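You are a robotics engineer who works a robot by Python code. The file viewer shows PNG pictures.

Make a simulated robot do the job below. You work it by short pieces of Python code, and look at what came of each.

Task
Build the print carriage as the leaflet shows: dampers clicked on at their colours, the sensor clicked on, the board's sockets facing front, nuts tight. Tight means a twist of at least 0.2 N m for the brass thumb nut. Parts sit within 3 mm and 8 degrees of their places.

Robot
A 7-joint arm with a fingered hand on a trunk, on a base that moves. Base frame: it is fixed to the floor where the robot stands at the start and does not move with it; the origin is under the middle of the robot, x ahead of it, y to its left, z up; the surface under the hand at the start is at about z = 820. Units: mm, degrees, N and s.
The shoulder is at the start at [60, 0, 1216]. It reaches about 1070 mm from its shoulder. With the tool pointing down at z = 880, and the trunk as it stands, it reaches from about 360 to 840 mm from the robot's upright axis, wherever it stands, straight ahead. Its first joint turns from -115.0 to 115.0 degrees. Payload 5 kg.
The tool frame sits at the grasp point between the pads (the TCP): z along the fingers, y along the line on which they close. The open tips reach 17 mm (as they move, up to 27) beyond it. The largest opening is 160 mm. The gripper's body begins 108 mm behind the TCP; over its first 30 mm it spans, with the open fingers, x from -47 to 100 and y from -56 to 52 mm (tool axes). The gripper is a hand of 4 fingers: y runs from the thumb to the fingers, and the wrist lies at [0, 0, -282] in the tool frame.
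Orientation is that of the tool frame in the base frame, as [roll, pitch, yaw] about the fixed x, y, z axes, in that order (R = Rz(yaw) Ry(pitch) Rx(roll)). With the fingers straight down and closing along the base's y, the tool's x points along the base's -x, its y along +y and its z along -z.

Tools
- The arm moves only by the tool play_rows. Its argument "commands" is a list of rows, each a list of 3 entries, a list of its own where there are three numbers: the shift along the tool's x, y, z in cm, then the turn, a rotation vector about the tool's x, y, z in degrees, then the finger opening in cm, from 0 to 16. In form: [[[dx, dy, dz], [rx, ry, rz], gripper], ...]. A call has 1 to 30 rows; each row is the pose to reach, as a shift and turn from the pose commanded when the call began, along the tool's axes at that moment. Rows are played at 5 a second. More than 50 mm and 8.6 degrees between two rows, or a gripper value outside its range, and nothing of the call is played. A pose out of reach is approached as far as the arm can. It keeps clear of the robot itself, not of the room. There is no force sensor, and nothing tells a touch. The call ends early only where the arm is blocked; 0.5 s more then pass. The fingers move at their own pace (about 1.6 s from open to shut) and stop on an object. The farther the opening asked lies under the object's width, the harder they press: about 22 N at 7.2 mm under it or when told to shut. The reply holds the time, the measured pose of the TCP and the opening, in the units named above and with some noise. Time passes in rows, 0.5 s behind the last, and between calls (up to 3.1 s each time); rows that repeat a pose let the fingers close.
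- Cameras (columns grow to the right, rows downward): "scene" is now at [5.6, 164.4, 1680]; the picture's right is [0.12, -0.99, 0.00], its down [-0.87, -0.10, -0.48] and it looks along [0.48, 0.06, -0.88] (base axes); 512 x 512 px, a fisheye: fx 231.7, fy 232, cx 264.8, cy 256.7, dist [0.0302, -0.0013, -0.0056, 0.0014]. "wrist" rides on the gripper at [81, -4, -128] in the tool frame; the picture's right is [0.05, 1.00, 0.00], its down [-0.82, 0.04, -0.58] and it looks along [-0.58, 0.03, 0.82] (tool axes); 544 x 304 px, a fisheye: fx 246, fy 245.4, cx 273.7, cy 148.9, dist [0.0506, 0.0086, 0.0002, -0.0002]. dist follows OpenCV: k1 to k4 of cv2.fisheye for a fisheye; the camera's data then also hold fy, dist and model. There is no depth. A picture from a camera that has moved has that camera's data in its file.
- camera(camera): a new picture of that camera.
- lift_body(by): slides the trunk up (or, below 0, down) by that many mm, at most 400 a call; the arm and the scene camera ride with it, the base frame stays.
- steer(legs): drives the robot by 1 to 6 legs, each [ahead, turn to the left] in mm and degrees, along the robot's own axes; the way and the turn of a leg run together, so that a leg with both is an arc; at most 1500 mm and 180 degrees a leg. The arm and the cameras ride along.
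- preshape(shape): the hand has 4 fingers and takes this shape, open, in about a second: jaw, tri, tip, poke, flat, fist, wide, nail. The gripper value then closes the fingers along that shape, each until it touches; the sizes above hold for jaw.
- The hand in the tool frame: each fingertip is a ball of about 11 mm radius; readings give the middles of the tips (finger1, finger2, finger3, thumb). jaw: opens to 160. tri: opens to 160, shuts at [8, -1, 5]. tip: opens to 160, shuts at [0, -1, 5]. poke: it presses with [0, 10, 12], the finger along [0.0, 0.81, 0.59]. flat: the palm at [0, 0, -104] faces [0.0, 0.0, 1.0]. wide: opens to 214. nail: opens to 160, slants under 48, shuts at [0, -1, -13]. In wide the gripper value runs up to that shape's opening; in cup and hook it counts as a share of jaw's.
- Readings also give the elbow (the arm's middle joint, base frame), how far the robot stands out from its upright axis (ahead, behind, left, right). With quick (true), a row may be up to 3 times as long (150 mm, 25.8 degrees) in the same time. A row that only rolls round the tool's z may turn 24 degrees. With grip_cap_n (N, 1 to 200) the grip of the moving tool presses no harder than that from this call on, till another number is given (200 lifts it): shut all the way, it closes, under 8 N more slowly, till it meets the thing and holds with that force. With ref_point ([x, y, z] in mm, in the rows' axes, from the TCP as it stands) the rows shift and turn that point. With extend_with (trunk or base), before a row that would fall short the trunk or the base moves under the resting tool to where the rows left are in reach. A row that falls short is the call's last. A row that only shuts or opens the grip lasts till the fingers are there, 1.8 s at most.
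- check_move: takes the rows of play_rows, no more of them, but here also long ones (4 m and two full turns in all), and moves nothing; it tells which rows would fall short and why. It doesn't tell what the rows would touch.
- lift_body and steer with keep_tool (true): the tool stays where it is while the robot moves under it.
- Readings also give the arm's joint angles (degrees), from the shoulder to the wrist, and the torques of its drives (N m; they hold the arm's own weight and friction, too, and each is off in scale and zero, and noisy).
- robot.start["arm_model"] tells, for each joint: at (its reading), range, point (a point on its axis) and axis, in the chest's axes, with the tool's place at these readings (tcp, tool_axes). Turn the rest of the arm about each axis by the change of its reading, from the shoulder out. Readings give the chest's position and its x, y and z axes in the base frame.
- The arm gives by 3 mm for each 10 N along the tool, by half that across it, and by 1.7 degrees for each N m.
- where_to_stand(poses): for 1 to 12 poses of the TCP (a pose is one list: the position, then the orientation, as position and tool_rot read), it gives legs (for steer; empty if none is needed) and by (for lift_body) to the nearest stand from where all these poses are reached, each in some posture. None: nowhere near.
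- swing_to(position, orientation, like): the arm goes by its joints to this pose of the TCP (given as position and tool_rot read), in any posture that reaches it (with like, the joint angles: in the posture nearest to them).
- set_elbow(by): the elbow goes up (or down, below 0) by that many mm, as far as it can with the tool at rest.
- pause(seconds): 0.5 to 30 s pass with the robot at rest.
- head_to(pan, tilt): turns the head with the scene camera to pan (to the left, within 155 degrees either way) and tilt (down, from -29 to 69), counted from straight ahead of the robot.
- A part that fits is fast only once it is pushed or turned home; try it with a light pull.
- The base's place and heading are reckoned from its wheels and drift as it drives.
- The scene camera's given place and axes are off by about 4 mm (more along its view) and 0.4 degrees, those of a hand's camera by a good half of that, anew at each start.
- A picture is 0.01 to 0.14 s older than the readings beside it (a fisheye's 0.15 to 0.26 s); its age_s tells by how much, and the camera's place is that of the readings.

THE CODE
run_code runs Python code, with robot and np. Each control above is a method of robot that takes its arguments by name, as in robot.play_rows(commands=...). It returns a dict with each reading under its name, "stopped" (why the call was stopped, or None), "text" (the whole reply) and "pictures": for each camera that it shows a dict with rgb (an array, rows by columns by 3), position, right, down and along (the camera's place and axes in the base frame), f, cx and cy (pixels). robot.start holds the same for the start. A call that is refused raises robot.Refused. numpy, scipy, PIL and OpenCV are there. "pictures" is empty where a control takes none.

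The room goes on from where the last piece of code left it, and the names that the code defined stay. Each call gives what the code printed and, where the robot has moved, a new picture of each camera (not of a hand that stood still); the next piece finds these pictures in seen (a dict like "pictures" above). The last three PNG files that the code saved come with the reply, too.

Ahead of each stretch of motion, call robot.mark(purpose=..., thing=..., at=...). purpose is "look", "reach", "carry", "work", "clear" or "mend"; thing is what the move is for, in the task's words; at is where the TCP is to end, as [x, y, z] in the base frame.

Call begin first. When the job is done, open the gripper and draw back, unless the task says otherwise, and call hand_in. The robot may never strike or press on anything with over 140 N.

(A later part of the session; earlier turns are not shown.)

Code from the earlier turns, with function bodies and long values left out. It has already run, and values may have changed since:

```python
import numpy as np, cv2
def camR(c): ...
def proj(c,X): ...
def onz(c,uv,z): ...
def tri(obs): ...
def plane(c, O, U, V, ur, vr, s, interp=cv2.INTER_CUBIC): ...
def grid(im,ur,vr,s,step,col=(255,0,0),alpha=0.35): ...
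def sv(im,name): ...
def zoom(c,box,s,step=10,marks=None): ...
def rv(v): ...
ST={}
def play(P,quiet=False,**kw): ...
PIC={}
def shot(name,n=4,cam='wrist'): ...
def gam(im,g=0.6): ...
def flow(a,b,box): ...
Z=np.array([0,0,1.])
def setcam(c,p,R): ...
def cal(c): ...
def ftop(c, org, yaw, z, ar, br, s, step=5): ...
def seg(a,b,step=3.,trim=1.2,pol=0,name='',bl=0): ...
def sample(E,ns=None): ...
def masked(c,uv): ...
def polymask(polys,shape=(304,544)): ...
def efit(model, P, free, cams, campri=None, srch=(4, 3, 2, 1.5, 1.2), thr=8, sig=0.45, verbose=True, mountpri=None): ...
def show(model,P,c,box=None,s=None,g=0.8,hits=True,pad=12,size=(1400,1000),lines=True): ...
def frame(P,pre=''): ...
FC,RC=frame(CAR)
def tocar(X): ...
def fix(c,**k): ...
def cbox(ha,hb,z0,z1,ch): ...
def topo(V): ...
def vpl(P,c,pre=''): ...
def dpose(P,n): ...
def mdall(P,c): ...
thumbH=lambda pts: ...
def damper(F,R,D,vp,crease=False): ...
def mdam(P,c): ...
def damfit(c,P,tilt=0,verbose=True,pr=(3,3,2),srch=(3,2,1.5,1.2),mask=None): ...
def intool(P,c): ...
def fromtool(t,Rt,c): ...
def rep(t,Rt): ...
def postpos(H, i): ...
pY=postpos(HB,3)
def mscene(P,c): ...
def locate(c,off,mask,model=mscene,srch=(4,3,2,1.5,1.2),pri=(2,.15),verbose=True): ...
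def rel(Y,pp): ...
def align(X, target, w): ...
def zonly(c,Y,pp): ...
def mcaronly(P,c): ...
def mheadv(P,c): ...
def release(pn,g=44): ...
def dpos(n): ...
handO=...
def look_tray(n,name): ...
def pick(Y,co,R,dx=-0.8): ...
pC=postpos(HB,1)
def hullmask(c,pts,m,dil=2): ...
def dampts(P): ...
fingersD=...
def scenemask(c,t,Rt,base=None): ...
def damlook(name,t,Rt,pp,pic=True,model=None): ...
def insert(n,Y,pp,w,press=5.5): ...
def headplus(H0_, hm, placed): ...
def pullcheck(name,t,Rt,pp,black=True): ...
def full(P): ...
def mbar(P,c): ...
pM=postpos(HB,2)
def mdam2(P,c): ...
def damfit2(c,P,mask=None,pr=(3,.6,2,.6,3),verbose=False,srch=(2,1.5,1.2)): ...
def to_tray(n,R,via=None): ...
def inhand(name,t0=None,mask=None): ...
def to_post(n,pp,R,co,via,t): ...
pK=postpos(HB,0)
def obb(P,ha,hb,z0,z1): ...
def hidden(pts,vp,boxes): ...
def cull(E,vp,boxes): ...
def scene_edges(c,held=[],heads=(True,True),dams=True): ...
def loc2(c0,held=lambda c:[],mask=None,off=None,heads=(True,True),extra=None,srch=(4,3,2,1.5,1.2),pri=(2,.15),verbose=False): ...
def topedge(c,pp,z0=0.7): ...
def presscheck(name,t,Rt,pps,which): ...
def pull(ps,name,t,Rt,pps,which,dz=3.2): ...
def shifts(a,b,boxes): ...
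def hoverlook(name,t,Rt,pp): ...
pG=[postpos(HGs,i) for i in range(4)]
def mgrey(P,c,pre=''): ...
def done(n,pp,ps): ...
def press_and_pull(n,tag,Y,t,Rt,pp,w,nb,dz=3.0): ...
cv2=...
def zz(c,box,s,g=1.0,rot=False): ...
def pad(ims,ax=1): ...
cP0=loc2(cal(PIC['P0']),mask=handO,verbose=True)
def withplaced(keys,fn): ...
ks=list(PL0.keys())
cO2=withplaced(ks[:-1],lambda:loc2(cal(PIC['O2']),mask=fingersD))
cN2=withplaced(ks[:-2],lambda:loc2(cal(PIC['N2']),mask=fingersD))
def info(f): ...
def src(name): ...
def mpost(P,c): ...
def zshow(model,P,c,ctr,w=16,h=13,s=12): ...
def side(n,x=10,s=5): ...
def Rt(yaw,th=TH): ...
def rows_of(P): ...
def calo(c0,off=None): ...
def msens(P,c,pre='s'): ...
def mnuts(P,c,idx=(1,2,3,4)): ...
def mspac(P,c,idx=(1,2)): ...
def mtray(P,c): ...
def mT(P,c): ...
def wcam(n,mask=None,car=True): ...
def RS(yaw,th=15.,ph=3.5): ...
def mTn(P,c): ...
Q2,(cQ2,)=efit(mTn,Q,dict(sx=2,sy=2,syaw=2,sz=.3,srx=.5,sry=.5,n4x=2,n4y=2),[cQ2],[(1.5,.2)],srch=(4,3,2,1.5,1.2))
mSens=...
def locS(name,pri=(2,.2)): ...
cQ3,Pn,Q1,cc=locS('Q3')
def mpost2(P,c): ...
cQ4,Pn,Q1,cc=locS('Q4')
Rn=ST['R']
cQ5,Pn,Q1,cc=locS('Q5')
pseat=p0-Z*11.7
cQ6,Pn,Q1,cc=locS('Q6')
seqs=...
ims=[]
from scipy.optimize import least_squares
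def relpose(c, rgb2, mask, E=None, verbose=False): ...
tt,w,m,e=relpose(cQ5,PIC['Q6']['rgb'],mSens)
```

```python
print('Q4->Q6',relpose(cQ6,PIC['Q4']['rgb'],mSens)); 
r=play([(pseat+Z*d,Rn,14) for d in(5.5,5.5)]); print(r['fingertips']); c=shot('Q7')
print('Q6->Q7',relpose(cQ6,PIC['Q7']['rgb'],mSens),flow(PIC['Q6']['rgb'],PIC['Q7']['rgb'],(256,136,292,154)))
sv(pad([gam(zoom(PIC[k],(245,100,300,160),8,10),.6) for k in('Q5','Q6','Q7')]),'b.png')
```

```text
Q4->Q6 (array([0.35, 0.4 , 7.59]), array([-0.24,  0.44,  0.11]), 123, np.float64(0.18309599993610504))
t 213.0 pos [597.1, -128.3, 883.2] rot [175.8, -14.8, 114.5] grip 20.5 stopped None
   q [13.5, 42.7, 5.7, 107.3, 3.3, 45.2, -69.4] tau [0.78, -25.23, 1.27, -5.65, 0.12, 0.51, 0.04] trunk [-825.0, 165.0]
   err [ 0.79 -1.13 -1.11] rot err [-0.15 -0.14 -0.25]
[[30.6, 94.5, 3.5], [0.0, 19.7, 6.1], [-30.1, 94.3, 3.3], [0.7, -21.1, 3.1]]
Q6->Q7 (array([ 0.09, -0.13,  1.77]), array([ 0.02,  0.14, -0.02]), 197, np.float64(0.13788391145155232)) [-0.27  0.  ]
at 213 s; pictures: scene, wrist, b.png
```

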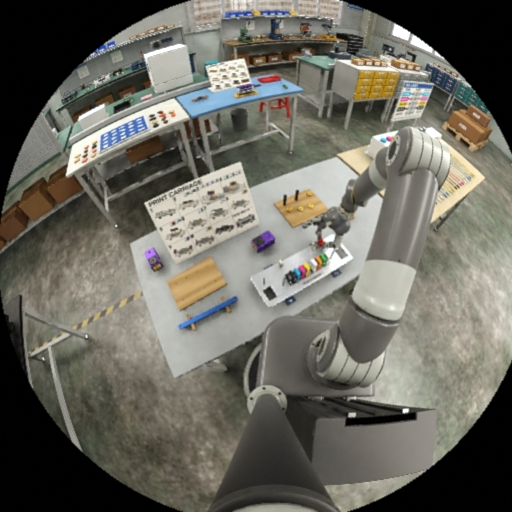

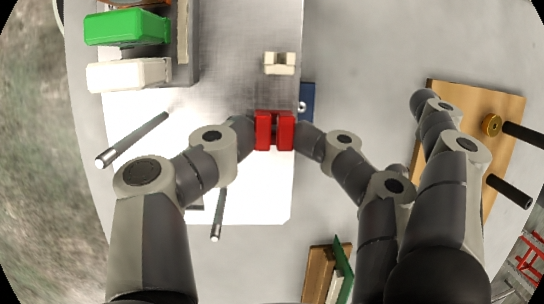

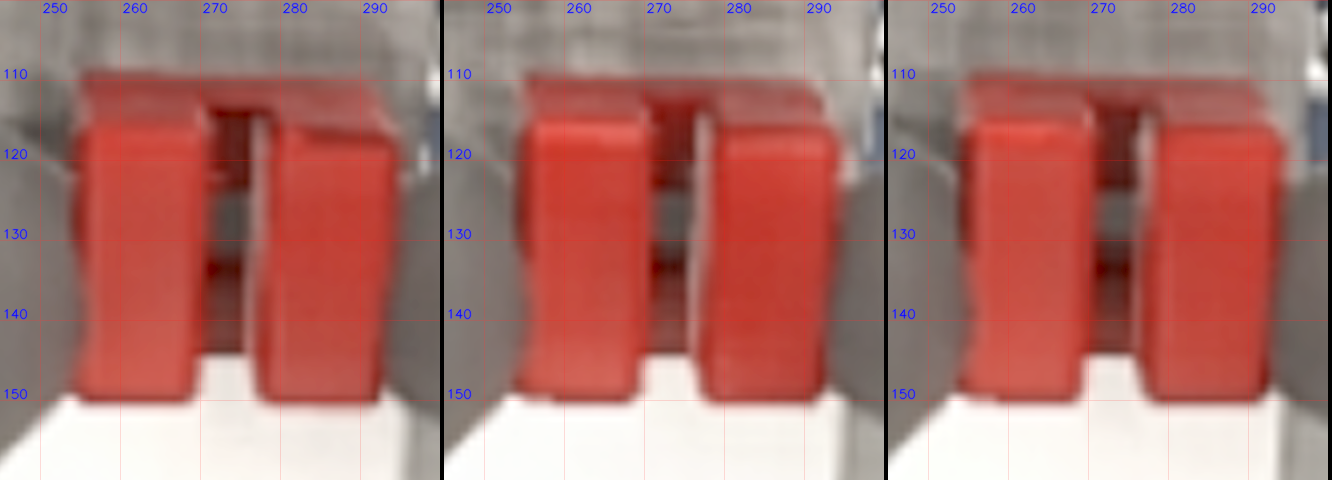

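```python
robot.mark(purpose='mend',thing='sensor',at=(pseat+Z*3.5).tolist())
pseat=pseat+RC@np.array([0,.3,0])
rows=[(pseat+Z*d,Rn,14) for d in(8,11,11.5,9.5,7,4.5,2,0.3,0)]+[(pseat,Rn,29)]
r=play(rows)
r=play([(pseat+Z*2,Rn,29),(pseat+Z*4.3,Rn,29),(pseat+Z*4.3,Rn,29)]); print(r['fingertips']); c=shot('Q8')
cQ8=loc2(cal(c),mask=polymask([[(85,304),(100,170),(150,150),(180,135),(183,120),(222,110),(250,104),(296,104),(330,118),(372,132),(405,160),(425,90),(490,84),(520,150),(500,304),(345,304),(350,210),(315,170),(290,155),(250,155),(240,190),(185,208),(192,304)]]),verbose=True)
print(tocar(cQ8['fp']))
SD=dict(sha=12,shb=11,sH=21.9,sg=2.5)
pp_=FC(72.1,-122,0); Q=dict(SD,sx=pp_[0],sy=pp_[1],sz=pp_[2],syaw=24.17,srx=0,sry=0)
Q1,(cc,)=efit(msens,Q,dict(sx=1,sy=1,sz=3,syaw=1),[fix(cQ8)],srch=(3,2,1.5,1.2)); print(tocar([Q1['sx'],Q1['sy'],Q1['sz']]))
sv(pad([zoom(cQ8,(180,60,360,200),4.5,20),show(lambda P,c:msens(P,c)+mpost2(P,c),Q1,cc,box=(245,100,300,160),s=11,g=.6)]),'b.png')
```

```text
t 216.1 pos [595.5, -127.2, 879.8] rot [175.9, -14.8, 114.5] grip 31.1 stopped None
   q [13.5, 43.3, 5.7, 107.2, 3.4, 44.8, -69.3] tau [-1.21, -24.78, 0.57, -7.03, 0.11, 0.17, 0.11] trunk [-825.0, 165.0]
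   err [-0.69 -0.31  0.99] rot err [-0.19 -0.06 -0.22]
t 217.2 pos [597.0, -127.8, 883.0] rot [175.8, -14.8, 114.5] grip 29.2 stopped None
   q [13.6, 42.8, 5.8, 107.3, 3.3, 45.1, -69.3] tau [-0.17, -24.84, 1.57, -7.68, 0.22, 0.13, 0.09] trunk [-825.0, 165.0]
   err [ 0.81 -0.91 -0.11] rot err [-0.15 -0.14 -0.25]
[[30.7, 119.7, -11.1], [-0.2, 24.9, 6.2], [-30.1, 117.2, -9.9], [0.1, -27.1, 4.7]]
 | n 265 med 0.23
   cam 0  [-1.49  1.36 -0.8  -0.17 -0.07 -0.01]
[  70.78 -123.97   22.84]
sx=596.14(0.13)  sy=-126.33(0.13)  sz=858.73(0.54)  syaw=23.32(0.37) | n 122 med 0.21
[  72.19 -121.93    0.36]
at 217 s; pictures: scene, wrist, b.png
```

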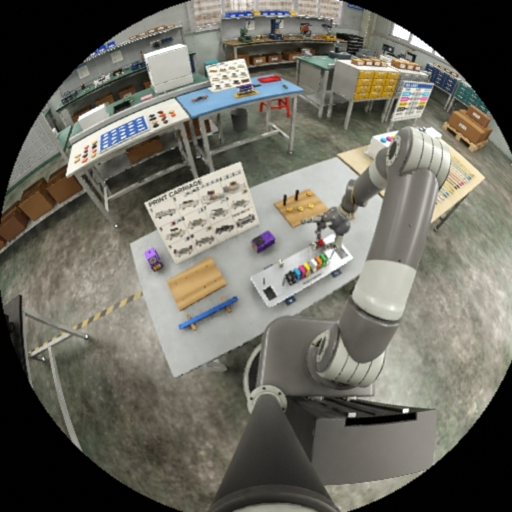

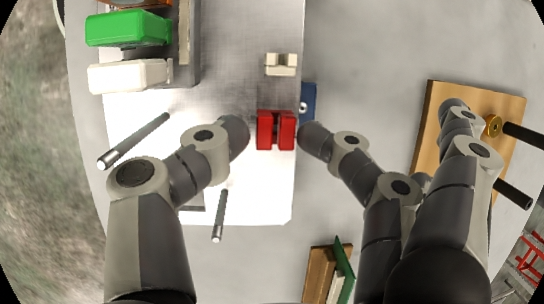

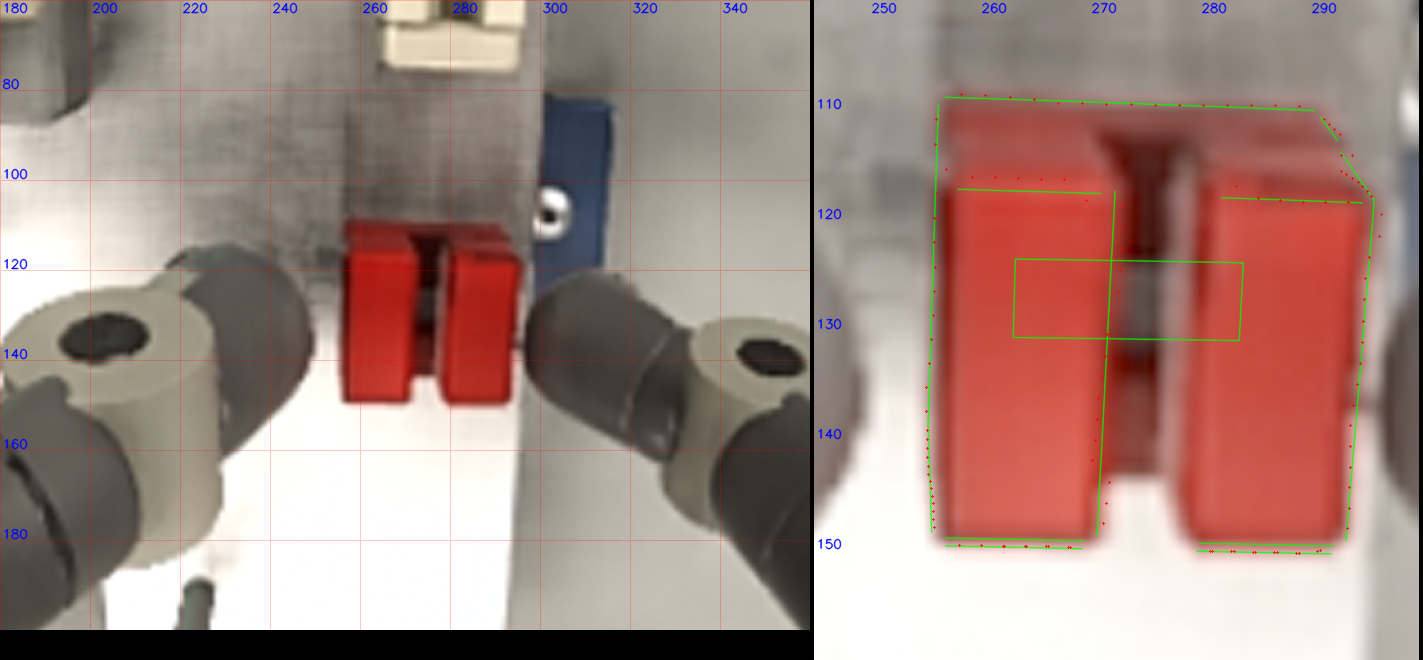

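```python
ps2=pseat+Z*4.3+RC@np.array([.6,0,0])
robot.mark(purpose='work',thing='sensor',at=ps2.tolist())
r=play([(ps2,Rn,29),(ps2,Rn,14)],quiet=True); print(r['fingertips'],r['grip_width']); c=shot('Q9')
r=play([(ps2-Z*d,Rn,14) for d in(2,4.5,6.5,8,8,8)]); print(r['fingertips']); c=shot('QA')
cQ9=loc2(cal(PIC['Q9']),mask=mSens); print(tocar(cQ9['fp']))
print('Q9->QA',relpose(cQ9,PIC['QA']['rgb'],mSens),flow(PIC['Q9']['rgb'],PIC['QA']['rgb'],(256,136,292,154)))
sv(pad([gam(zoom(PIC[k],(215,90,330,170),6,10),.7) for k in('Q9','QA')]),'b.png')
```

```text
[[30.0, 108.3, -2.9], [-0.2, 20.3, 5.1], [-30.1, 109.1, -3.7], [-0.3, -21.2, 3.1]] 21.5
t 220.0 pos [597.8, -127.8, 879.9] rot [175.9, -14.7, 114.5] grip 21.7 stopped None
   q [13.5, 43.4, 5.8, 107.0, 3.4, 44.8, -69.2] tau [-0.59, -20.3, -0.04, -5.8, -0.18, -1.2, 0.02] trunk [-825.0, 165.0]
   err [ 1.06 -1.15  4.79] rot err [-0.28 -0.1  -0.22]
[[29.5, 97.0, 4.3], [0.0, 19.7, 4.8], [-29.2, 98.3, 3.8], [-0.3, -21.2, 3.1]]
[  71.4  -124.     22.59]
Q9->QA (array([ 0.27,  0.1 , -3.1 ]), array([ 0.  , -0.05, -0.02]), 186, np.float64(0.12300406415922549)) [0.36 0.24]
at 220 s; pictures: scene, wrist, b.png
```

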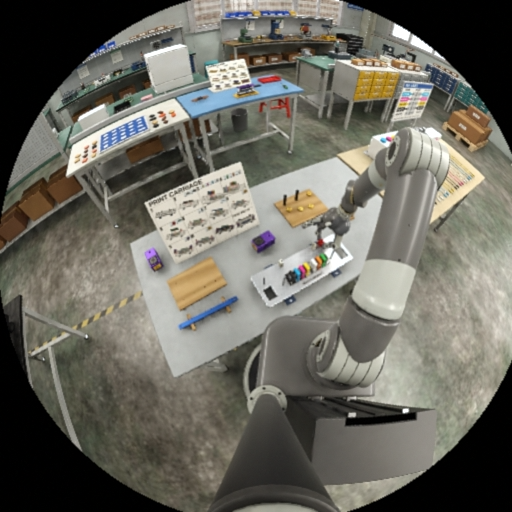

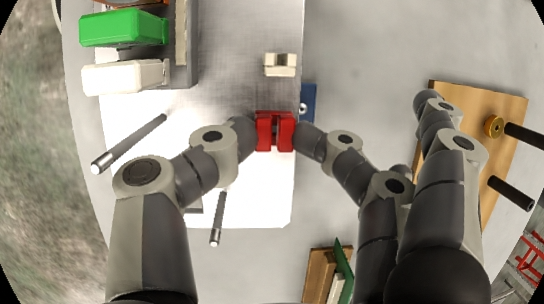

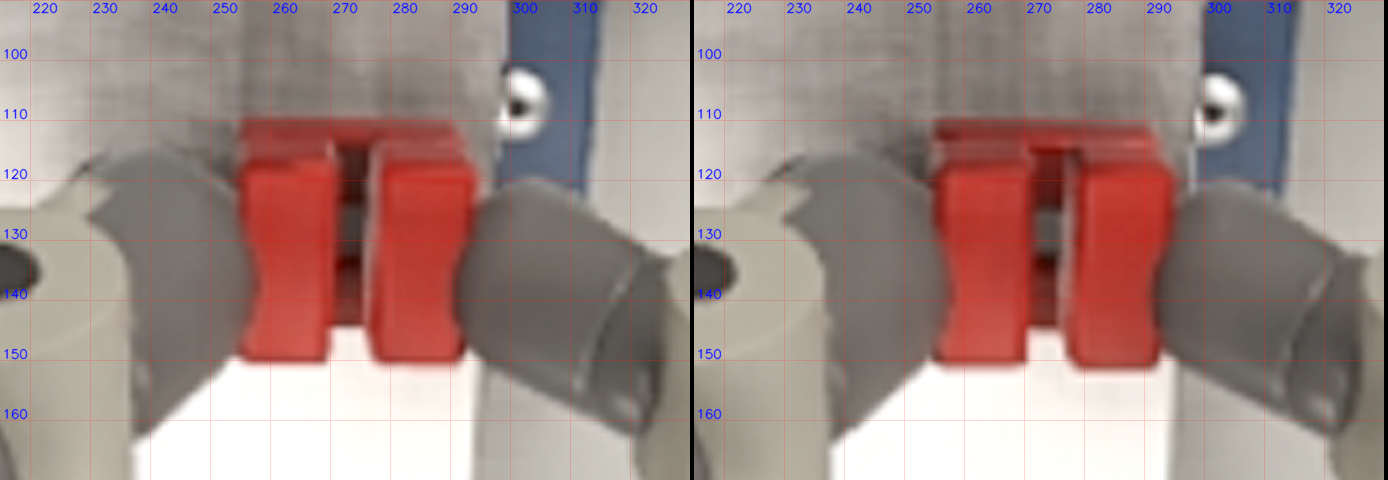

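```python
r=play([(ps2-Z*d,Rn,14) for d in(9.7,11,11)]); print(r['fingertips']); c=shot('QB')
print('Q9->QB',relpose(cQ9,PIC['QB']['rgb'],mSens),flow(PIC['Q9']['rgb'],PIC['QB']['rgb'],(256,136,292,154)))
sv(pad([gam(zoom(PIC[k],(215,90,330,170),4.5,10),.7) for k in('Q9','QA','QB')]),'b.png')
```

```text
t 220.7 pos [597.8, -127.8, 879.5] rot [175.9, -14.7, 114.5] grip 22.0 stopped None
   q [13.6, 43.5, 5.9, 106.9, 3.4, 44.7, -69.2] tau [0.11, -18.43, -0.26, -4.96, -0.32, -1.53, -0.01] trunk [-825.0, 165.0]
   err [ 1.06 -1.15  7.39] rot err [-0.28 -0.1  -0.22]
[[29.5, 97.0, 4.3], [0.0, 19.7, 4.8], [-29.2, 98.3, 3.8], [-0.3, -21.2, 3.1]]
Q9->QB (array([ 0.24,  0.15, -3.3 ]), array([ 0.08, -0.13, -0.02]), 168, np.float64(0.10629287708359725)) [0.55 0.78]
at 221 s; pictures: scene, wrist, b.png
```

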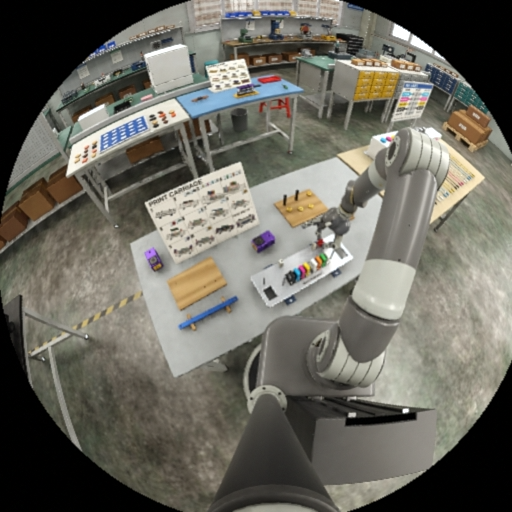

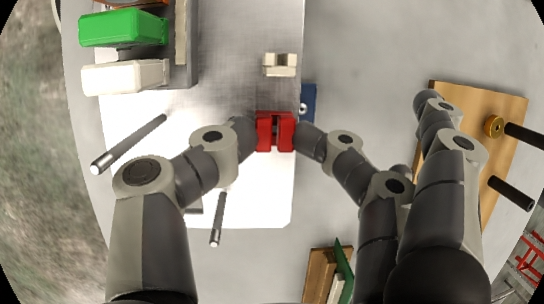

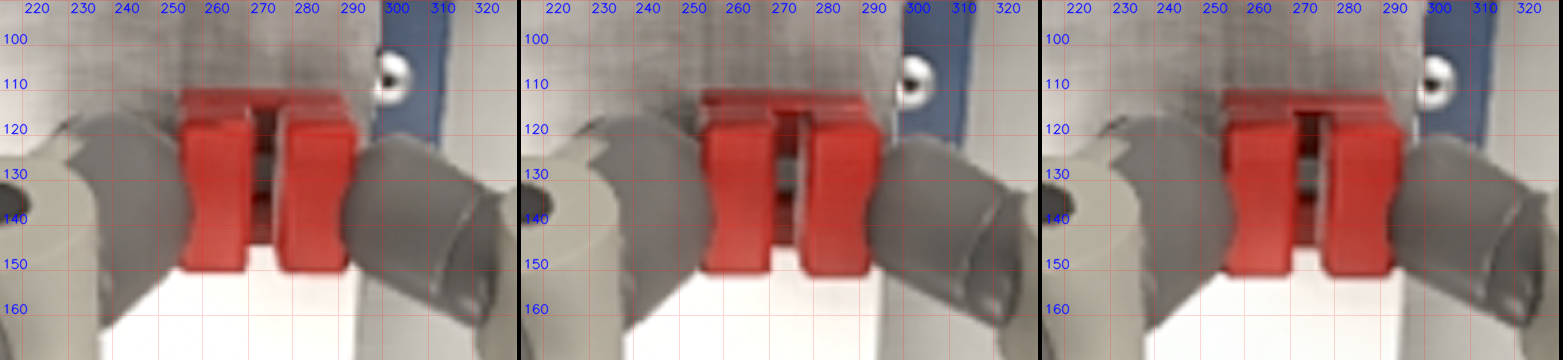

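```python
r=play([(ps2-Z*d,Rn,14) for d in(7,3.5,1,-.5,-.5,-.5)]); print(r['fingertips']); c=shot('QC')
print('Q9->QC',relpose(cQ9,PIC['QC']['rgb'],mSens),flow(PIC['Q9']['rgb'],PIC['QC']['rgb'],(256,136,292,154)))
sv(pad([gam(zoom(PIC[k],(215,90,330,170),4.5,10),.7) for k in('Q9','QB','QC')]),'b.png')
```

```text
t 222.6 pos [597.6, -128.2, 885.2] rot [175.8, -14.8, 114.6] grip 21.5 stopped None
   q [13.6, 42.6, 5.8, 107.2, 3.1, 45.5, -69.2] tau [0.42, -24.6, 1.43, -7.52, 0.23, -0.03, -0.02] trunk [-825.0, 165.0]
   err [ 0.86 -1.55  1.59] rot err [-0.15 -0.14 -0.15]
[[29.5, 97.0, 4.3], [-0.3, 19.5, 6.1], [-29.2, 98.3, 3.8], [-0.3, -21.2, 3.1]]
Q9->QC (array([ 0.62, -0.36,  0.47]), array([ 0.04,  0.06, -0.03]), 203, np.float64(0.10262393253439561)) [ 0.   -0.05]
at 223 s; pictures: scene, wrist, b.png
```

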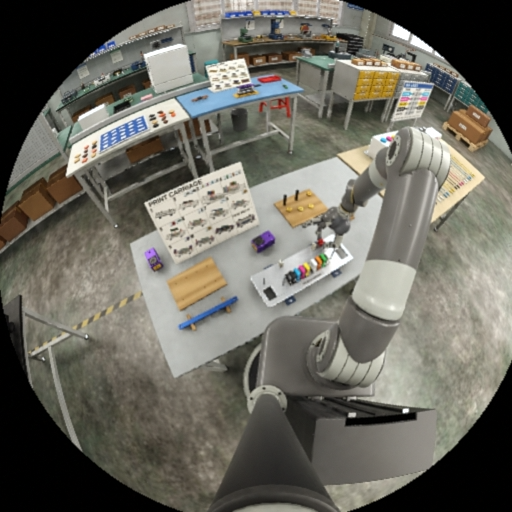

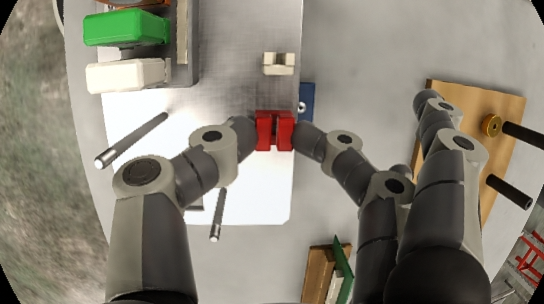

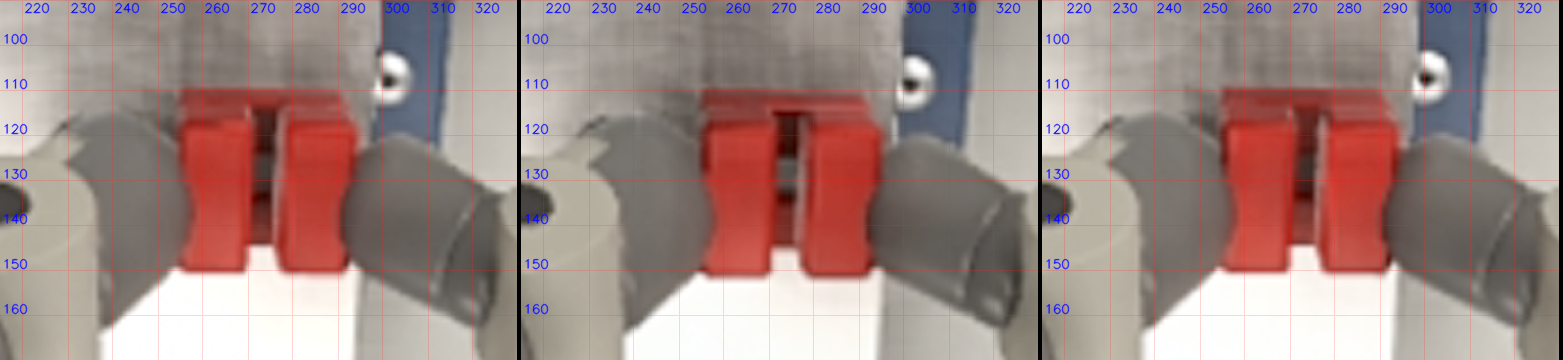

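```python
print('Q5->QB',relpose(cQ5,PIC['QB']['rgb'],mSens))
r=play([(ps2+Z*d,Rn,14) for d in(2,3,3)]); print(r['fingertips']); c=shot('QD')
print('Q9->QD',relpose(cQ9,PIC['QD']['rgb'],mSens),flow(PIC['Q9']['rgb'],PIC['QD']['rgb'],(256,136,292,154)))
def vedge(n,u0,u1,v0,v1):
    a=PIC[n]['rgb'].astype(float)[v0:v1,u0:u1].mean(1); red=(a[:,0]-a[:,1])/(a.sum(1)); 
    g=np.abs(np.diff(red)); j=np.argmax(g); w=g[max(0,j-2):j+3]; return v0+.5+(np.arange(len(g))[max(0,j-2):j+3]*w).sum()/w.sum()
for n in ['Q2','Q3','Q4','Q5','Q6','Q7','Q8','Q9','QA','QB','QC','QD']:
    print(n,'near %.2f far %.2f floorfar %.2f'%(vedge(n,260,286,104,114),(vedge(n,258,266,146,156)+vedge(n,280,288,146,156))/2,vedge(n,272,275,139,149)))
sv(pad([gam(zoom(PIC[k],(215,90,330,170),4.5,10),.7) for k in('Q9','QC','QD')]),'b.png')
```

```text
Q5->QB (array([0.08, 0.8 , 0.19]), array([-0.05, -0.06,  0.03]), 211, np.float64(0.12990607449194214))
t 224.1 pos [597.4, -128.3, 886.2] rot [175.8, -14.9, 114.6] grip 21.5 stopped None
   q [13.6, 42.6, 5.9, 107.1, 3.0, 45.6, -69.2] tau [-0.24, -25.93, 1.61, -6.99, 0.22, -0.02, 0.04] trunk [-825.0, 165.0]
   err [ 0.66 -1.65  0.09] rot err [-0.06 -0.1  -0.15]
[[29.5, 97.0, 4.3], [-0.3, 19.5, 6.1], [-29.2, 98.3, 3.8], [-0.3, -21.2, 3.1]]
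Q9->QD (array([ 0.52, -0.35,  2.91]), array([0.08, 0.05, 0.02]), 195, np.float64(0.14122105991107392)) [0.07 0.01]
Q2 near 108.51 far 149.71 floorfar 143.52
Q3 near 109.53 far 149.88 floorfar 142.92
Q4 near 109.48 far 149.97 floorfar 142.95
Q5 near 109.54 far 150.51 floorfar 144.09
Q6 near 109.88 far 150.25 floorfar 144.25
Q7 near 109.63 far 150.24 floorfar 144.08
Q8 near 109.55 far 149.43 floorfar 143.07
Q9 near 110.04 far 150.59 floorfar 144.17
QA near 110.43 far 151.23 floorfar 144.64
QB near 110.54 far 151.48 floorfar 144.83
QC near 110.00 far 150.53 floorfar 144.24
QD near 109.92 far 150.61 floorfar 144.08
at 224 s; pictures: scene, wrist, b.png
```

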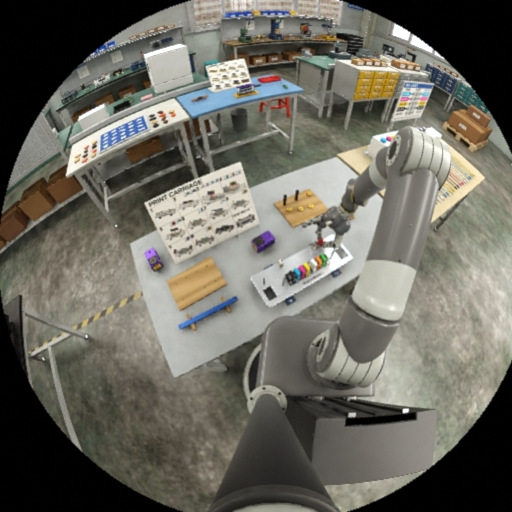

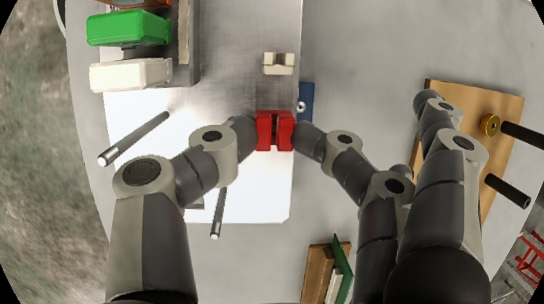

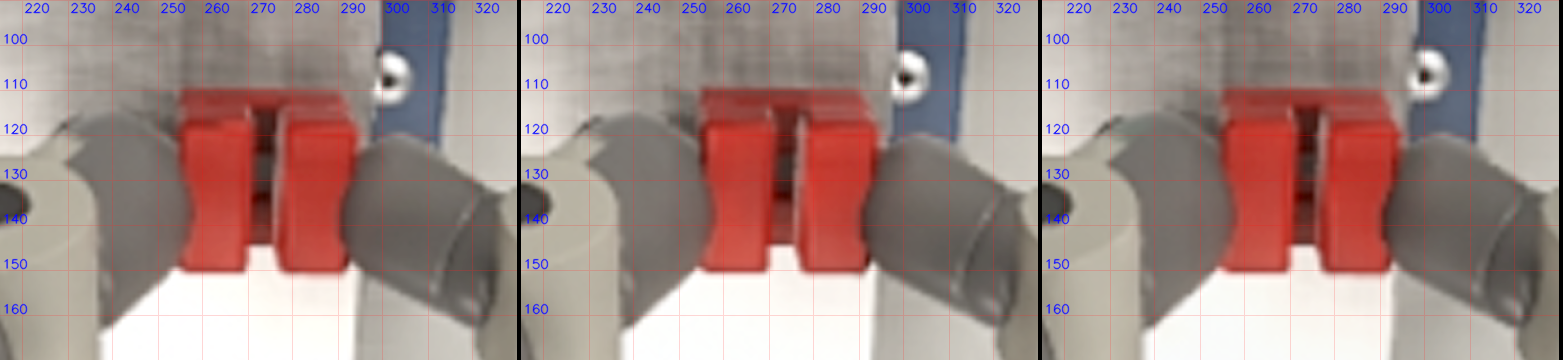

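```python
pseat=ps2-Z*1.7+RC@np.array([-.3,.2,0])
robot.mark(purpose='mend',thing='sensor',at=pseat.tolist())
dn=-Z+RC@np.array([.03,.128,0])
rows=[(pseat+Z*d,Rn,14) for d in(9,16,23,27,27,22,16,11.5,8.5,6,3.5,1)]+[(pseat+dn*d,Rn,14) for d in(2,5,8,10.5,11.5,11.5,11.5)]
r=play(rows); print(r['fingertips']); c=shot('QE')
print('Q9->QE',relpose(cQ9,PIC['QE']['rgb'],mSens))
for n in ['Q9','QB','QE']:
    print(n,'near %.2f far %.2f floorfar %.2f'%(vedge(n,260,286,104,114),(vedge(n,258,266,146,156)+vedge(n,280,288,146,156))/2,vedge(n,272,275,139,149)))
sv(pad([gam(zoom(PIC[k],(215,90,330,170),4.5,10),.7) for k in('Q9','QB','QE')]),'b.png')
```

```text
t 228.0 pos [597.6, -127.6, 878.2] rot [175.8, -14.7, 114.6] grip 22.6 stopped None
   q [13.8, 43.5, 6.2, 106.9, 3.1, 44.5, -68.9] tau [-0.85, -16.39, 0.14, -3.8, -0.27, -1.72, 0.06] trunk [-825.0, 165.0]
   err [ 1.51 -2.5   8.29] rot err [-0.24 -0.19 -0.15]
[[29.5, 97.0, 4.3], [0.4, 20.2, 5.5], [-29.2, 98.3, 3.8], [-0.3, -21.2, 3.1]]
Q9->QE (array([ 0.37,  0.23, -3.98]), array([-0.06, -0.13, -0.05]), 173, np.float64(0.15141061964701272))
Q9 near 110.04 far 150.59 floorfar 144.17
QB near 110.54 far 151.48 floorfar 144.83
QE near 111.00 far 151.85 floorfar 145.47
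at 228 s; pictures: scene, wrist, b.png
```

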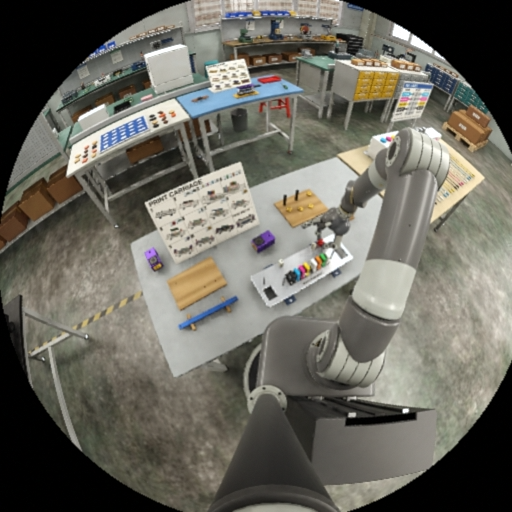

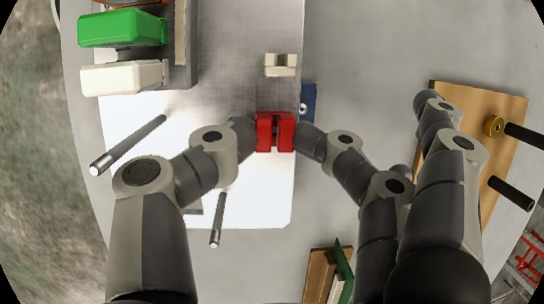

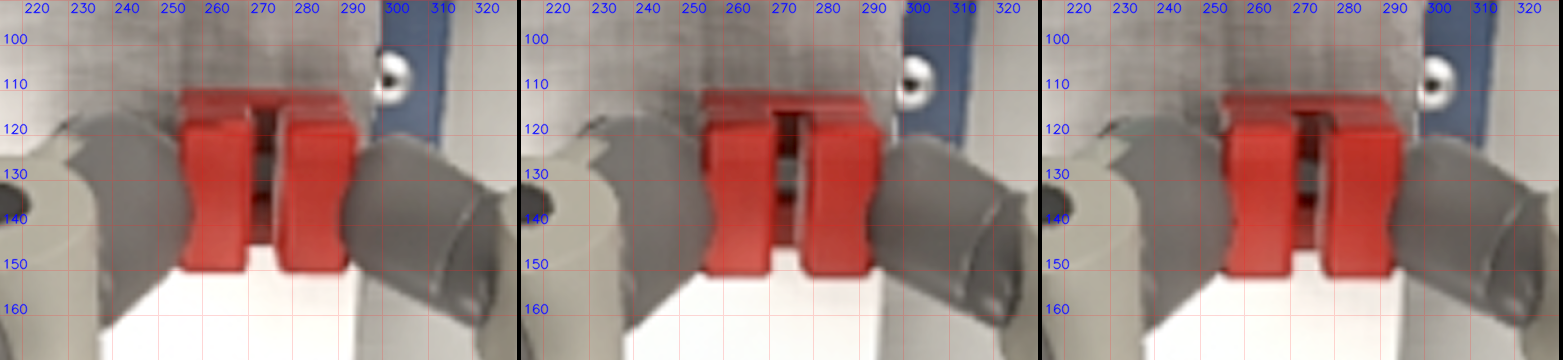

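```python
robot.mark(purpose='work',thing='sensor',at=(pseat+Z*1.4).tolist())
r=play([(pseat+dn*d,Rn,14) for d in(8,4,1.5)]+[(pseat+Z*d,Rn,14) for d in(.3,1.4,1.4,1.4)]); print(r['fingertips']); c=shot('QF')
print('free would be %.2f'%(ST['p'][2]-ps2[2]),'Q9->QF',relpose(cQ9,PIC['QF']['rgb'],mSens))
for n in ['Q9','QE','QF']:
    print(n,'near %.2f far %.2f floorfar %.2f'%(vedge(n,260,286,104,114),(vedge(n,258,266,146,156)+vedge(n,280,288,146,156))/2,vedge(n,272,275,139,149)))
```

```text
t 229.5 pos [597.2, -127.5, 882.2] rot [175.9, -14.8, 114.5] grip 21.7 stopped None
   q [13.8, 43.0, 6.2, 107.3, 3.0, 44.8, -68.9] tau [0.07, -26.95, 1.54, -7.18, 0.34, 0.96, 0.06] trunk [-825.0, 165.0]
   err [ 0.82 -0.91 -0.61] rot err [-0.19 -0.06 -0.22]
[[29.5, 97.0, 4.3], [-0.3, 20.1, 5.9], [-29.2, 98.3, 3.8], [-0.3, -21.2, 3.1]]
free would be -0.30 Q9->QF (array([ 0.35,  0.27, -1.87]), array([-0.02,  0.05,  0.02]), 196, np.float64(0.12336220187493718))
Q9 near 110.04 far 150.59 floorfar 144.17
QE near 111.00 far 151.85 floorfar 145.47
QF near 110.47 far 150.58 floorfar 144.19
at 230 s; pictures: scene, wrist
```

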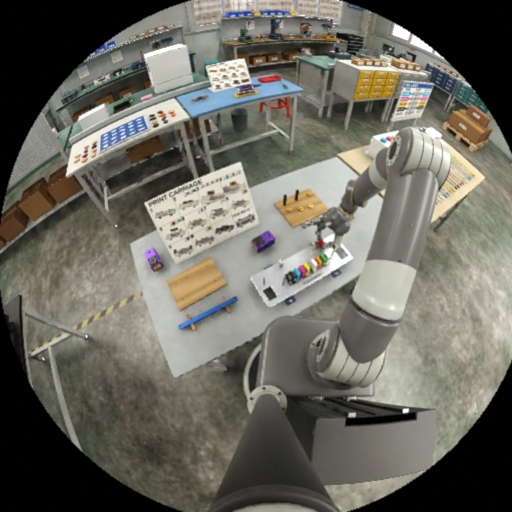

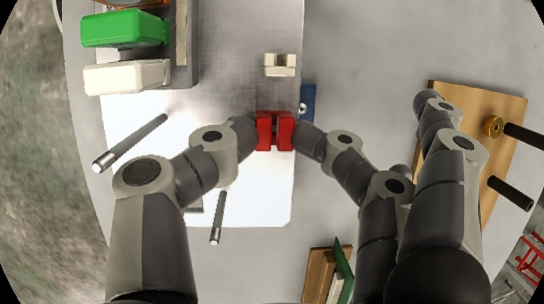

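```python
pp2=pseat+Z*2.9-RC@np.array([.1,.35,0])
r=play([(pp2,Rn,14)]*2); print(r['fingertips']); c=shot('QG')
print('free would be %.2f'%(ST['p'][2]-ps2[2]),'Q9->QG',relpose(cQ9,PIC['QG']['rgb'],mSens))
for n in ['Q9','QF','QG']:
    print(n,'near %.2f far %.2f floorfar %.2f'%(vedge(n,260,286,104,114),(vedge(n,258,266,146,156)+vedge(n,280,288,146,156))/2,vedge(n,272,275,139,149)))
```

```text
t 230.2 pos [598.2, -127.6, 885.0] rot [175.9, -14.8, 114.5] grip 21.7 stopped None
   q [13.9, 42.7, 6.2, 107.2, 2.8, 45.3, -69.0] tau [0.08, -24.21, 0.72, -6.94, -0.15, 0.09, 0.09] trunk [-825.0, 165.0]
   err [ 1.77 -0.65  0.69] rot err [-0.19 -0.06 -0.22]
[[29.5, 97.0, 4.3], [-0.3, 20.1, 5.9], [-30.6, 97.0, 4.2], [-0.3, -21.2, 3.1]]
free would be 1.20 Q9->QG (array([ 0.01, -0.17,  1.68]), array([ 0.01, -0.02, -0.02]), 204, np.float64(0.1480036079046062))
Q9 near 110.04 far 150.59 floorfar 144.17
QF near 110.47 far 150.58 floorfar 144.19
QG near 110.01 far 150.74 floorfar 144.22
at 230 s; pictures: scene, wrist
```

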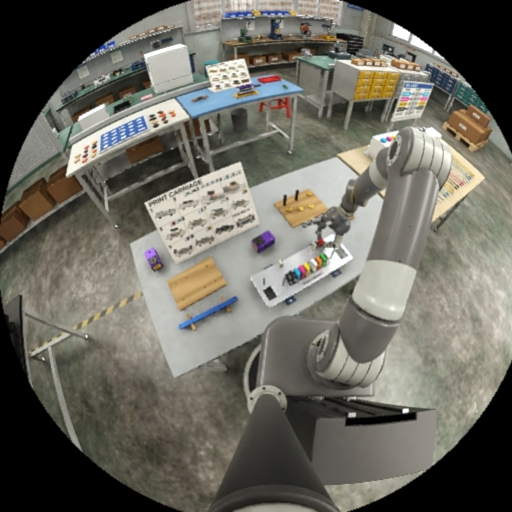

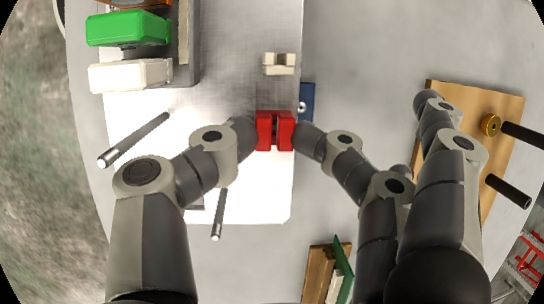

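```python
robot.mark(purpose='mend',thing='sensor',at=pseat.tolist())
rows=[(pseat+Z*d,Rn,14) for d in(8,16,23,27,27,22,16,11.5,8.5,6,3.5,1)]+[(pseat+dn*d,Rn,14) for d in(2,5,8,10,10.5,10.5)]
r=play(rows); c=shot('QH')
o=relpose(cQ9,PIC['QH']['rgb'],mSens); print('Q9->QH',o)
if o[0][2]<-3:
    robot.mark(purpose='work',thing='sensor',at=(pseat+Z*1.1).tolist())
    r=play([(pseat+dn*d,Rn,14) for d in(7.5,4,1.5)]+[(pseat+Z*d,Rn,14) for d in(0,1.1,1.1,1.1)]); print(r['fingertips']); c=shot('QI')
    print('free would be %.2f'%(ST['p'][2]-ps2[2]),'Q9->QI',relpose(cQ9,PIC['QI']['rgb'],mSens))
    for n in ['Q9','QH','QI']:
        print(n,'near %.2f far %.2f floorfar %.2f'%(vedge(n,260,286,104,114),(vedge(n,258,266,146,156)+vedge(n,280,288,146,156))/2,vedge(n,272,275,139,149)))
```

```text
t 234.0 pos [597.6, -126.8, 878.4] rot [175.8, -14.8, 114.5] grip 22.6 stopped None
   q [13.3, 43.3, 5.5, 107.1, 3.9, 44.6, -69.5] tau [-1.36, -16.03, 0.03, -4.11, -0.38, -1.07, 0.09] trunk [-825.0, 165.0]
   err [ 1.48 -1.57  7.49] rot err [-0.15 -0.14 -0.25]
Q9->QH (array([ 0.14,  0.29, -4.01]), array([-0.03, -0.18, -0.07]), 165, np.float64(0.13888688423485174))
t 235.5 pos [596.8, -127.9, 880.3] rot [176.0, -14.7, 114.5] grip 21.6 stopped None
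   q [13.2, 42.9, 5.5, 107.2, 3.6, 45.1, -69.4] tau [-0.33, -27.2, 1.66, -7.84, 0.43, 0.44, 0.14] trunk [-825.0, 165.0]
   err [ 0.42 -1.31 -2.21] rot err [-0.32 -0.01 -0.2 ]
[[29.5, 97.0, 4.3], [0.2, 20.0, 5.4], [-30.6, 97.0, 4.2], [0.6, -20.7, 3.1]]
free would be -0.60 Q9->QI (array([ 0.47,  0.2 , -2.2 ]), array([ 0.05,  0.07, -0.01]), 191, np.float64(0.13153239119514684))
Q9 near 110.04 far 150.59 floorfar 144.17
QH near 111.13 far 151.92 floorfar 145.51
QI near 110.47 far 150.68 floorfar 144.24
at 236 s; pictures: scene, wrist
```

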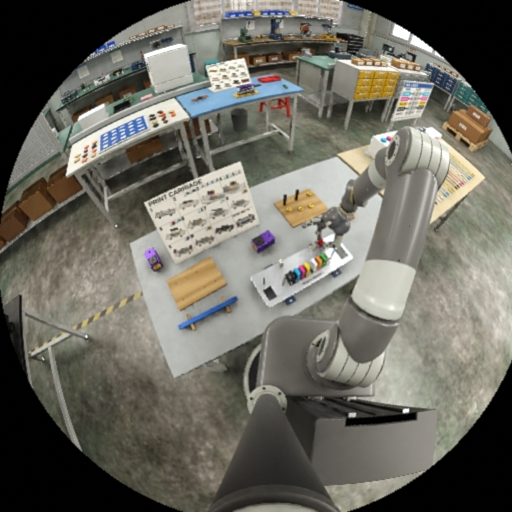

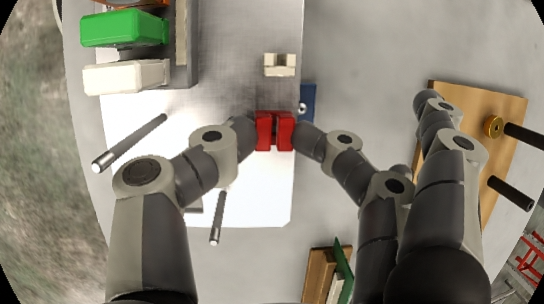

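```python
cQI=loc2(cal(PIC['QI']),mask=mSens)
sv(pad([gam(zoom(cQ3,(285,205,365,304),7,10),.7),gam(zoom(cQ2,(70,30,190,295),3.6,20),.7),gam(zoom(PIC['S6'],(320,195,360,240),10,10),.7)]),'a.png')
ims=[gam(ftop(c,FC(0,0,0),24.17,858.36+37,(55,92),(-100,-62),11,5),1.0) for c in [cQ3,cQ4,cQI]]
ims2=[gam(ftop(c,FC(0,0,0),24.17,858.36+37,(55,92),(-100,-62),11,5),1.5) for c in [cP0,cO2,cN2]]
sv(pad([pad(ims),pad(ims2)],0),'b.png')
```

```text
at 236 s; pictures: a.png, b.png
```

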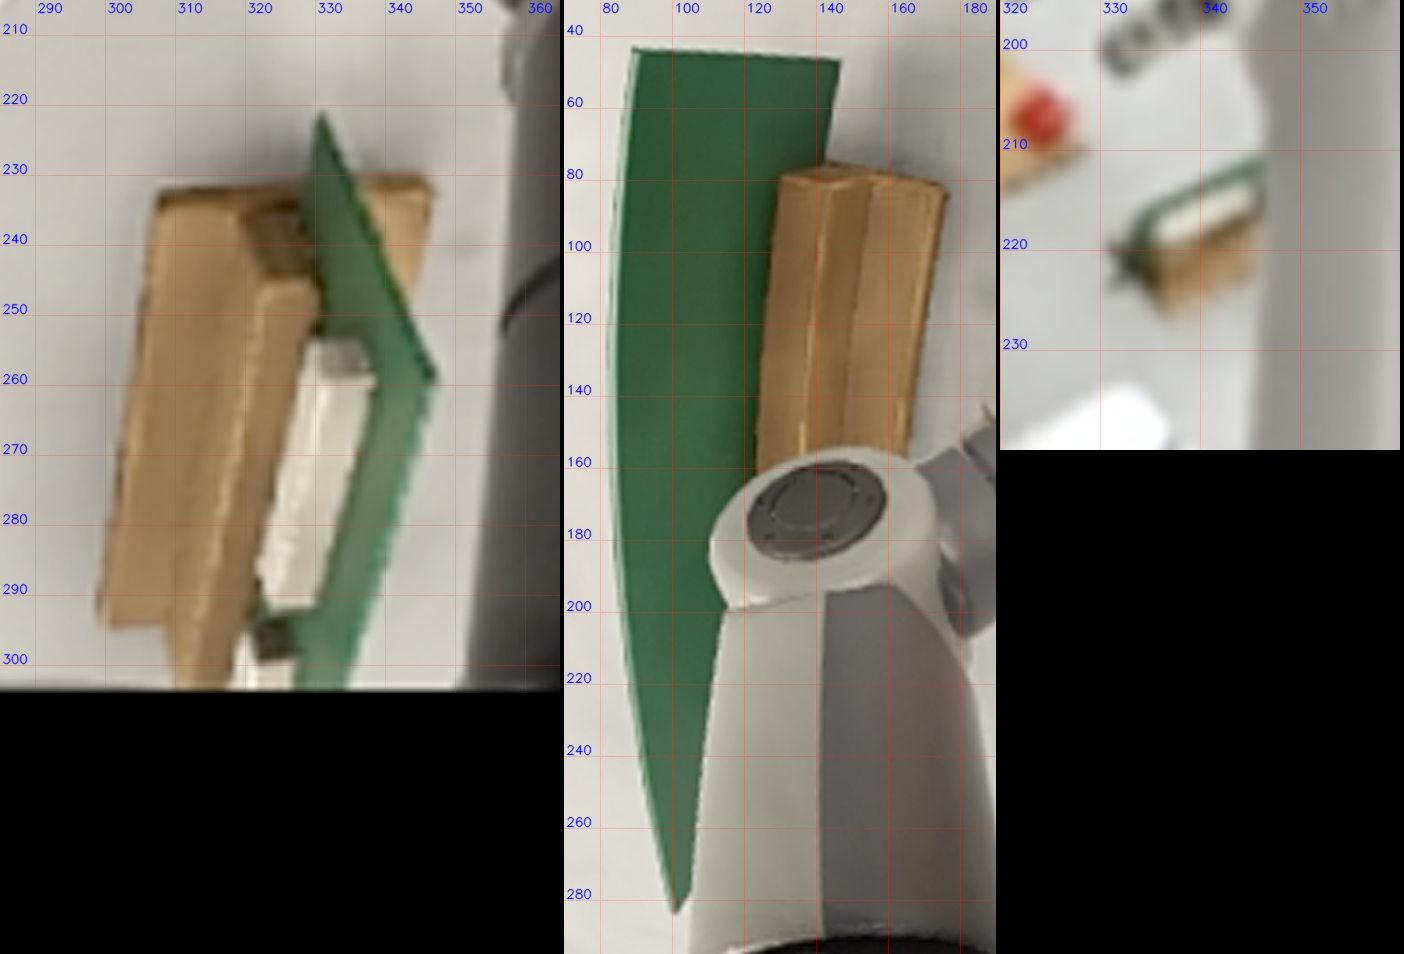

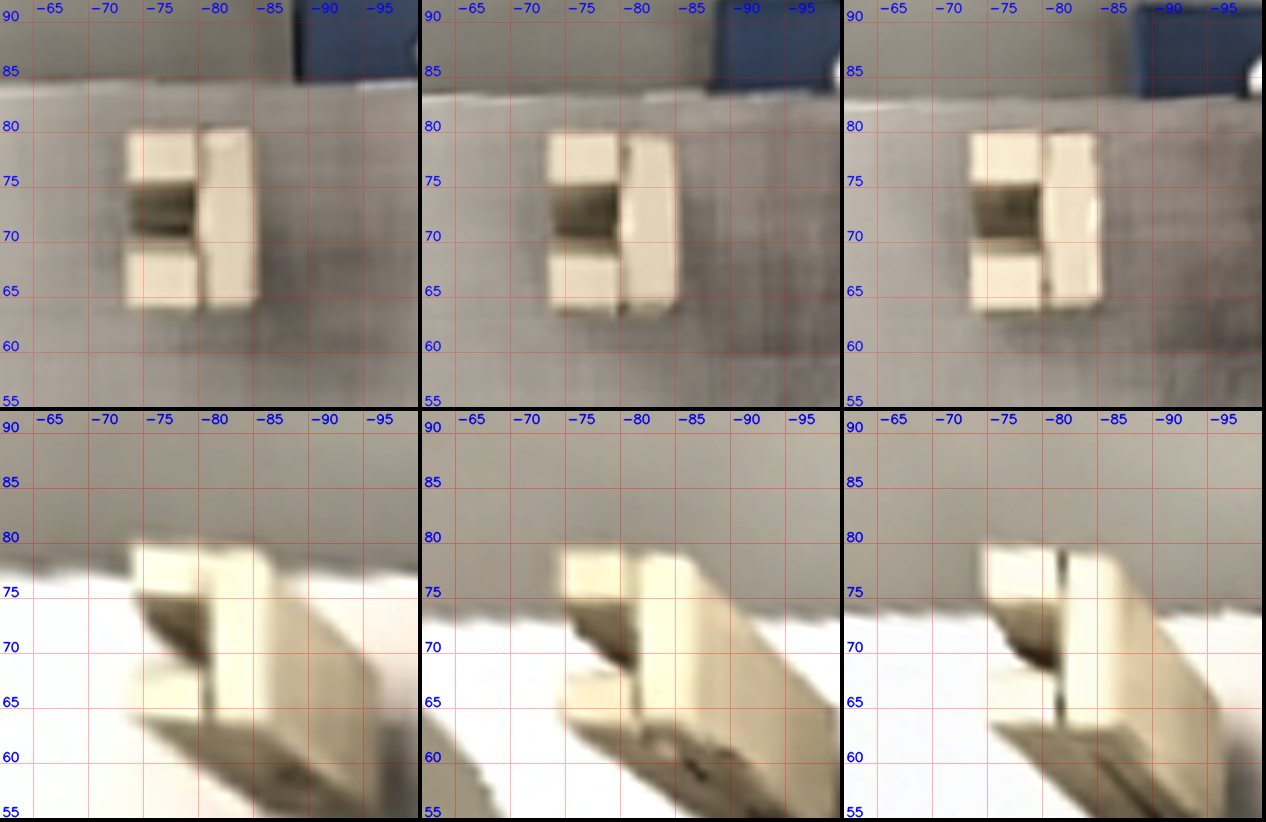

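```python
o2=np.array([.3,-2.6,-1.3])
b0,b1,b2=[calo(PIC[n],o2) for n in('Q0','Q1','Q2')]
print('top left',tri([(b2,(89.3,43.5)),(cQ3,(347,259))]),tri([(b0,(158,60)),(cQ3,(347,259))]))
print('bot left',tri([(b2,(146.5,47)),(cQ3,(331,221))]),tri([(b0,(187,57.3)),(cQ3,(331,221))]))
print('top right',onz(b2,(100.5,283.5),880))
```

```text
top left (array([ 716.71, -212.88,  890.61]), [[1.4, -1.1], [-0.4, 0.7]]) (array([ 717.18, -213.28,  889.97]), [[0.8, -0.6], [-0.5, 0.6]])
bot left (array([ 717.57, -212.85,  828.25]), [[0.5, -0.3], [-0.2, 0.3]]) (array([ 718.31, -213.24,  827.16]), [[0.2, -0.1], [-0.1, 0.1]])
top right [ 782.88 -378.1   880.  ]
at 236 s; pictures: none, as the robot has not moved
```

```python
def mboard(P,c):
    F,R=frame(P)  # origin: middle of the bottom edge; a = back
    v=vpl(P,c); s=-np.sign(v[0])*P['t']; L,H=P['L'],P['H']; E=[]
    # silhouette: far top edge, ends, near bottom edge at the ends
    E+=[seg(F(s,-L+2,H),F(s,L-2,H),4,name='top')]
    for e in(1,-1):
        facing=v[1]*e>L
        E+=[seg(F(s if facing else -s,e*L,2),F(s if facing else -s,e*L,H-2),3,name='end')]
        if e==1 or c.get('free'): E+=[seg(F(-s,e*L,0),F(-s,e*(L-20 if not c.get('free') else 0),0),2,name='bot')]
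    return E
tl=np.array([717.2,-213.2,0]); tr=onz(b2,(100.5,283.5),890); print(tr,np.linalg.norm((tr-tl)[:2]))
BD=dict(x=(tl[0]+tr[0])/2,y=(tl[1]+tr[1])/2,z=828,yaw=np.degrees(np.arctan2(*(tl-tr)[1::-1]))-90,rx=0,ry=0,t=.8,L=80,H=62); print(BD)
mQ2=polymask([[(100,304),(108,200),(105,165),(150,150),(185,135),(188,120),(228,112),(296,108),(500,150),(500,304)]])
cs=[dict(b0,mask=handO),dict(b1,mask=handO),dict(b2,mask=mQ2),fix(cQ3,mask=mSens),fix(cQ4,mask=mSens),fix(cQI,mask=mSens)]
BD1,cs=efit(mboard,BD,dict(x=3,y=3,z=3,yaw=2,rx=1,ry=1,L=2,H=3),cs,[(1.2,.15)]*3+[(.5,.08)]*3,srch=(4,3,2,1.5))
sv(pad([show(mboard,BD1,cs[2],box=(70,30,190,295),s=3.6),show(mboard,BD1,cs[3],box=(285,205,365,304),s=7)]),'a.png')
F,R=frame(BD1)
ims=[grid(gam(plane(c,F(a,0,0),R[:,1],R[:,2],(85,-85),(70,-5),8),.8),(85,-85),(70,-5),8,10,alpha=.2) for c,a in[(cs[3],-.8),(cs[3],-8)]]
sv(pad(ims,0),'b.png')
```

```text
[ 782.87 -360.33  890.  ] 161.11988710010192
{'x': np.float64(750.0371764288349), 'y': np.float64(-286.763743440427), 'z': 828, 'yaw': np.float64(24.05489426077878), 'rx': 0, 'ry': 0, 't': 0.8, 'L': 80, 'H': 62}
x=750.26(0.83)  y=-286.47(1.55)  z=828.58(0.80)  yaw=23.89(0.16)  rx=-0.06(0.16)  ry=0.28(0.17)  L=80.08(1.67)  H=60.74(0.40) | n 240 med 0.12
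   cam 0  [-0.22 -0.22  0.56  0.01 -0.03 -0.03]
   cam 1  [-0.02  0.41  0.33 -0.03 -0.04 -0.1 ]
   cam 2  [ 0.15 -0.19 -1.14  0.02  0.04  0.15]
   cam 3  [ 0.03  0.1  -0.03  0.    0.01 -0.  ]
   cam 4  [-0.   -0.03  0.03 -0.    0.   -0.  ]
   cam 5  [-0.02 -0.08  0.03 -0.   -0.   -0.  ]
at 236 s; pictures: a.png, b.png
```

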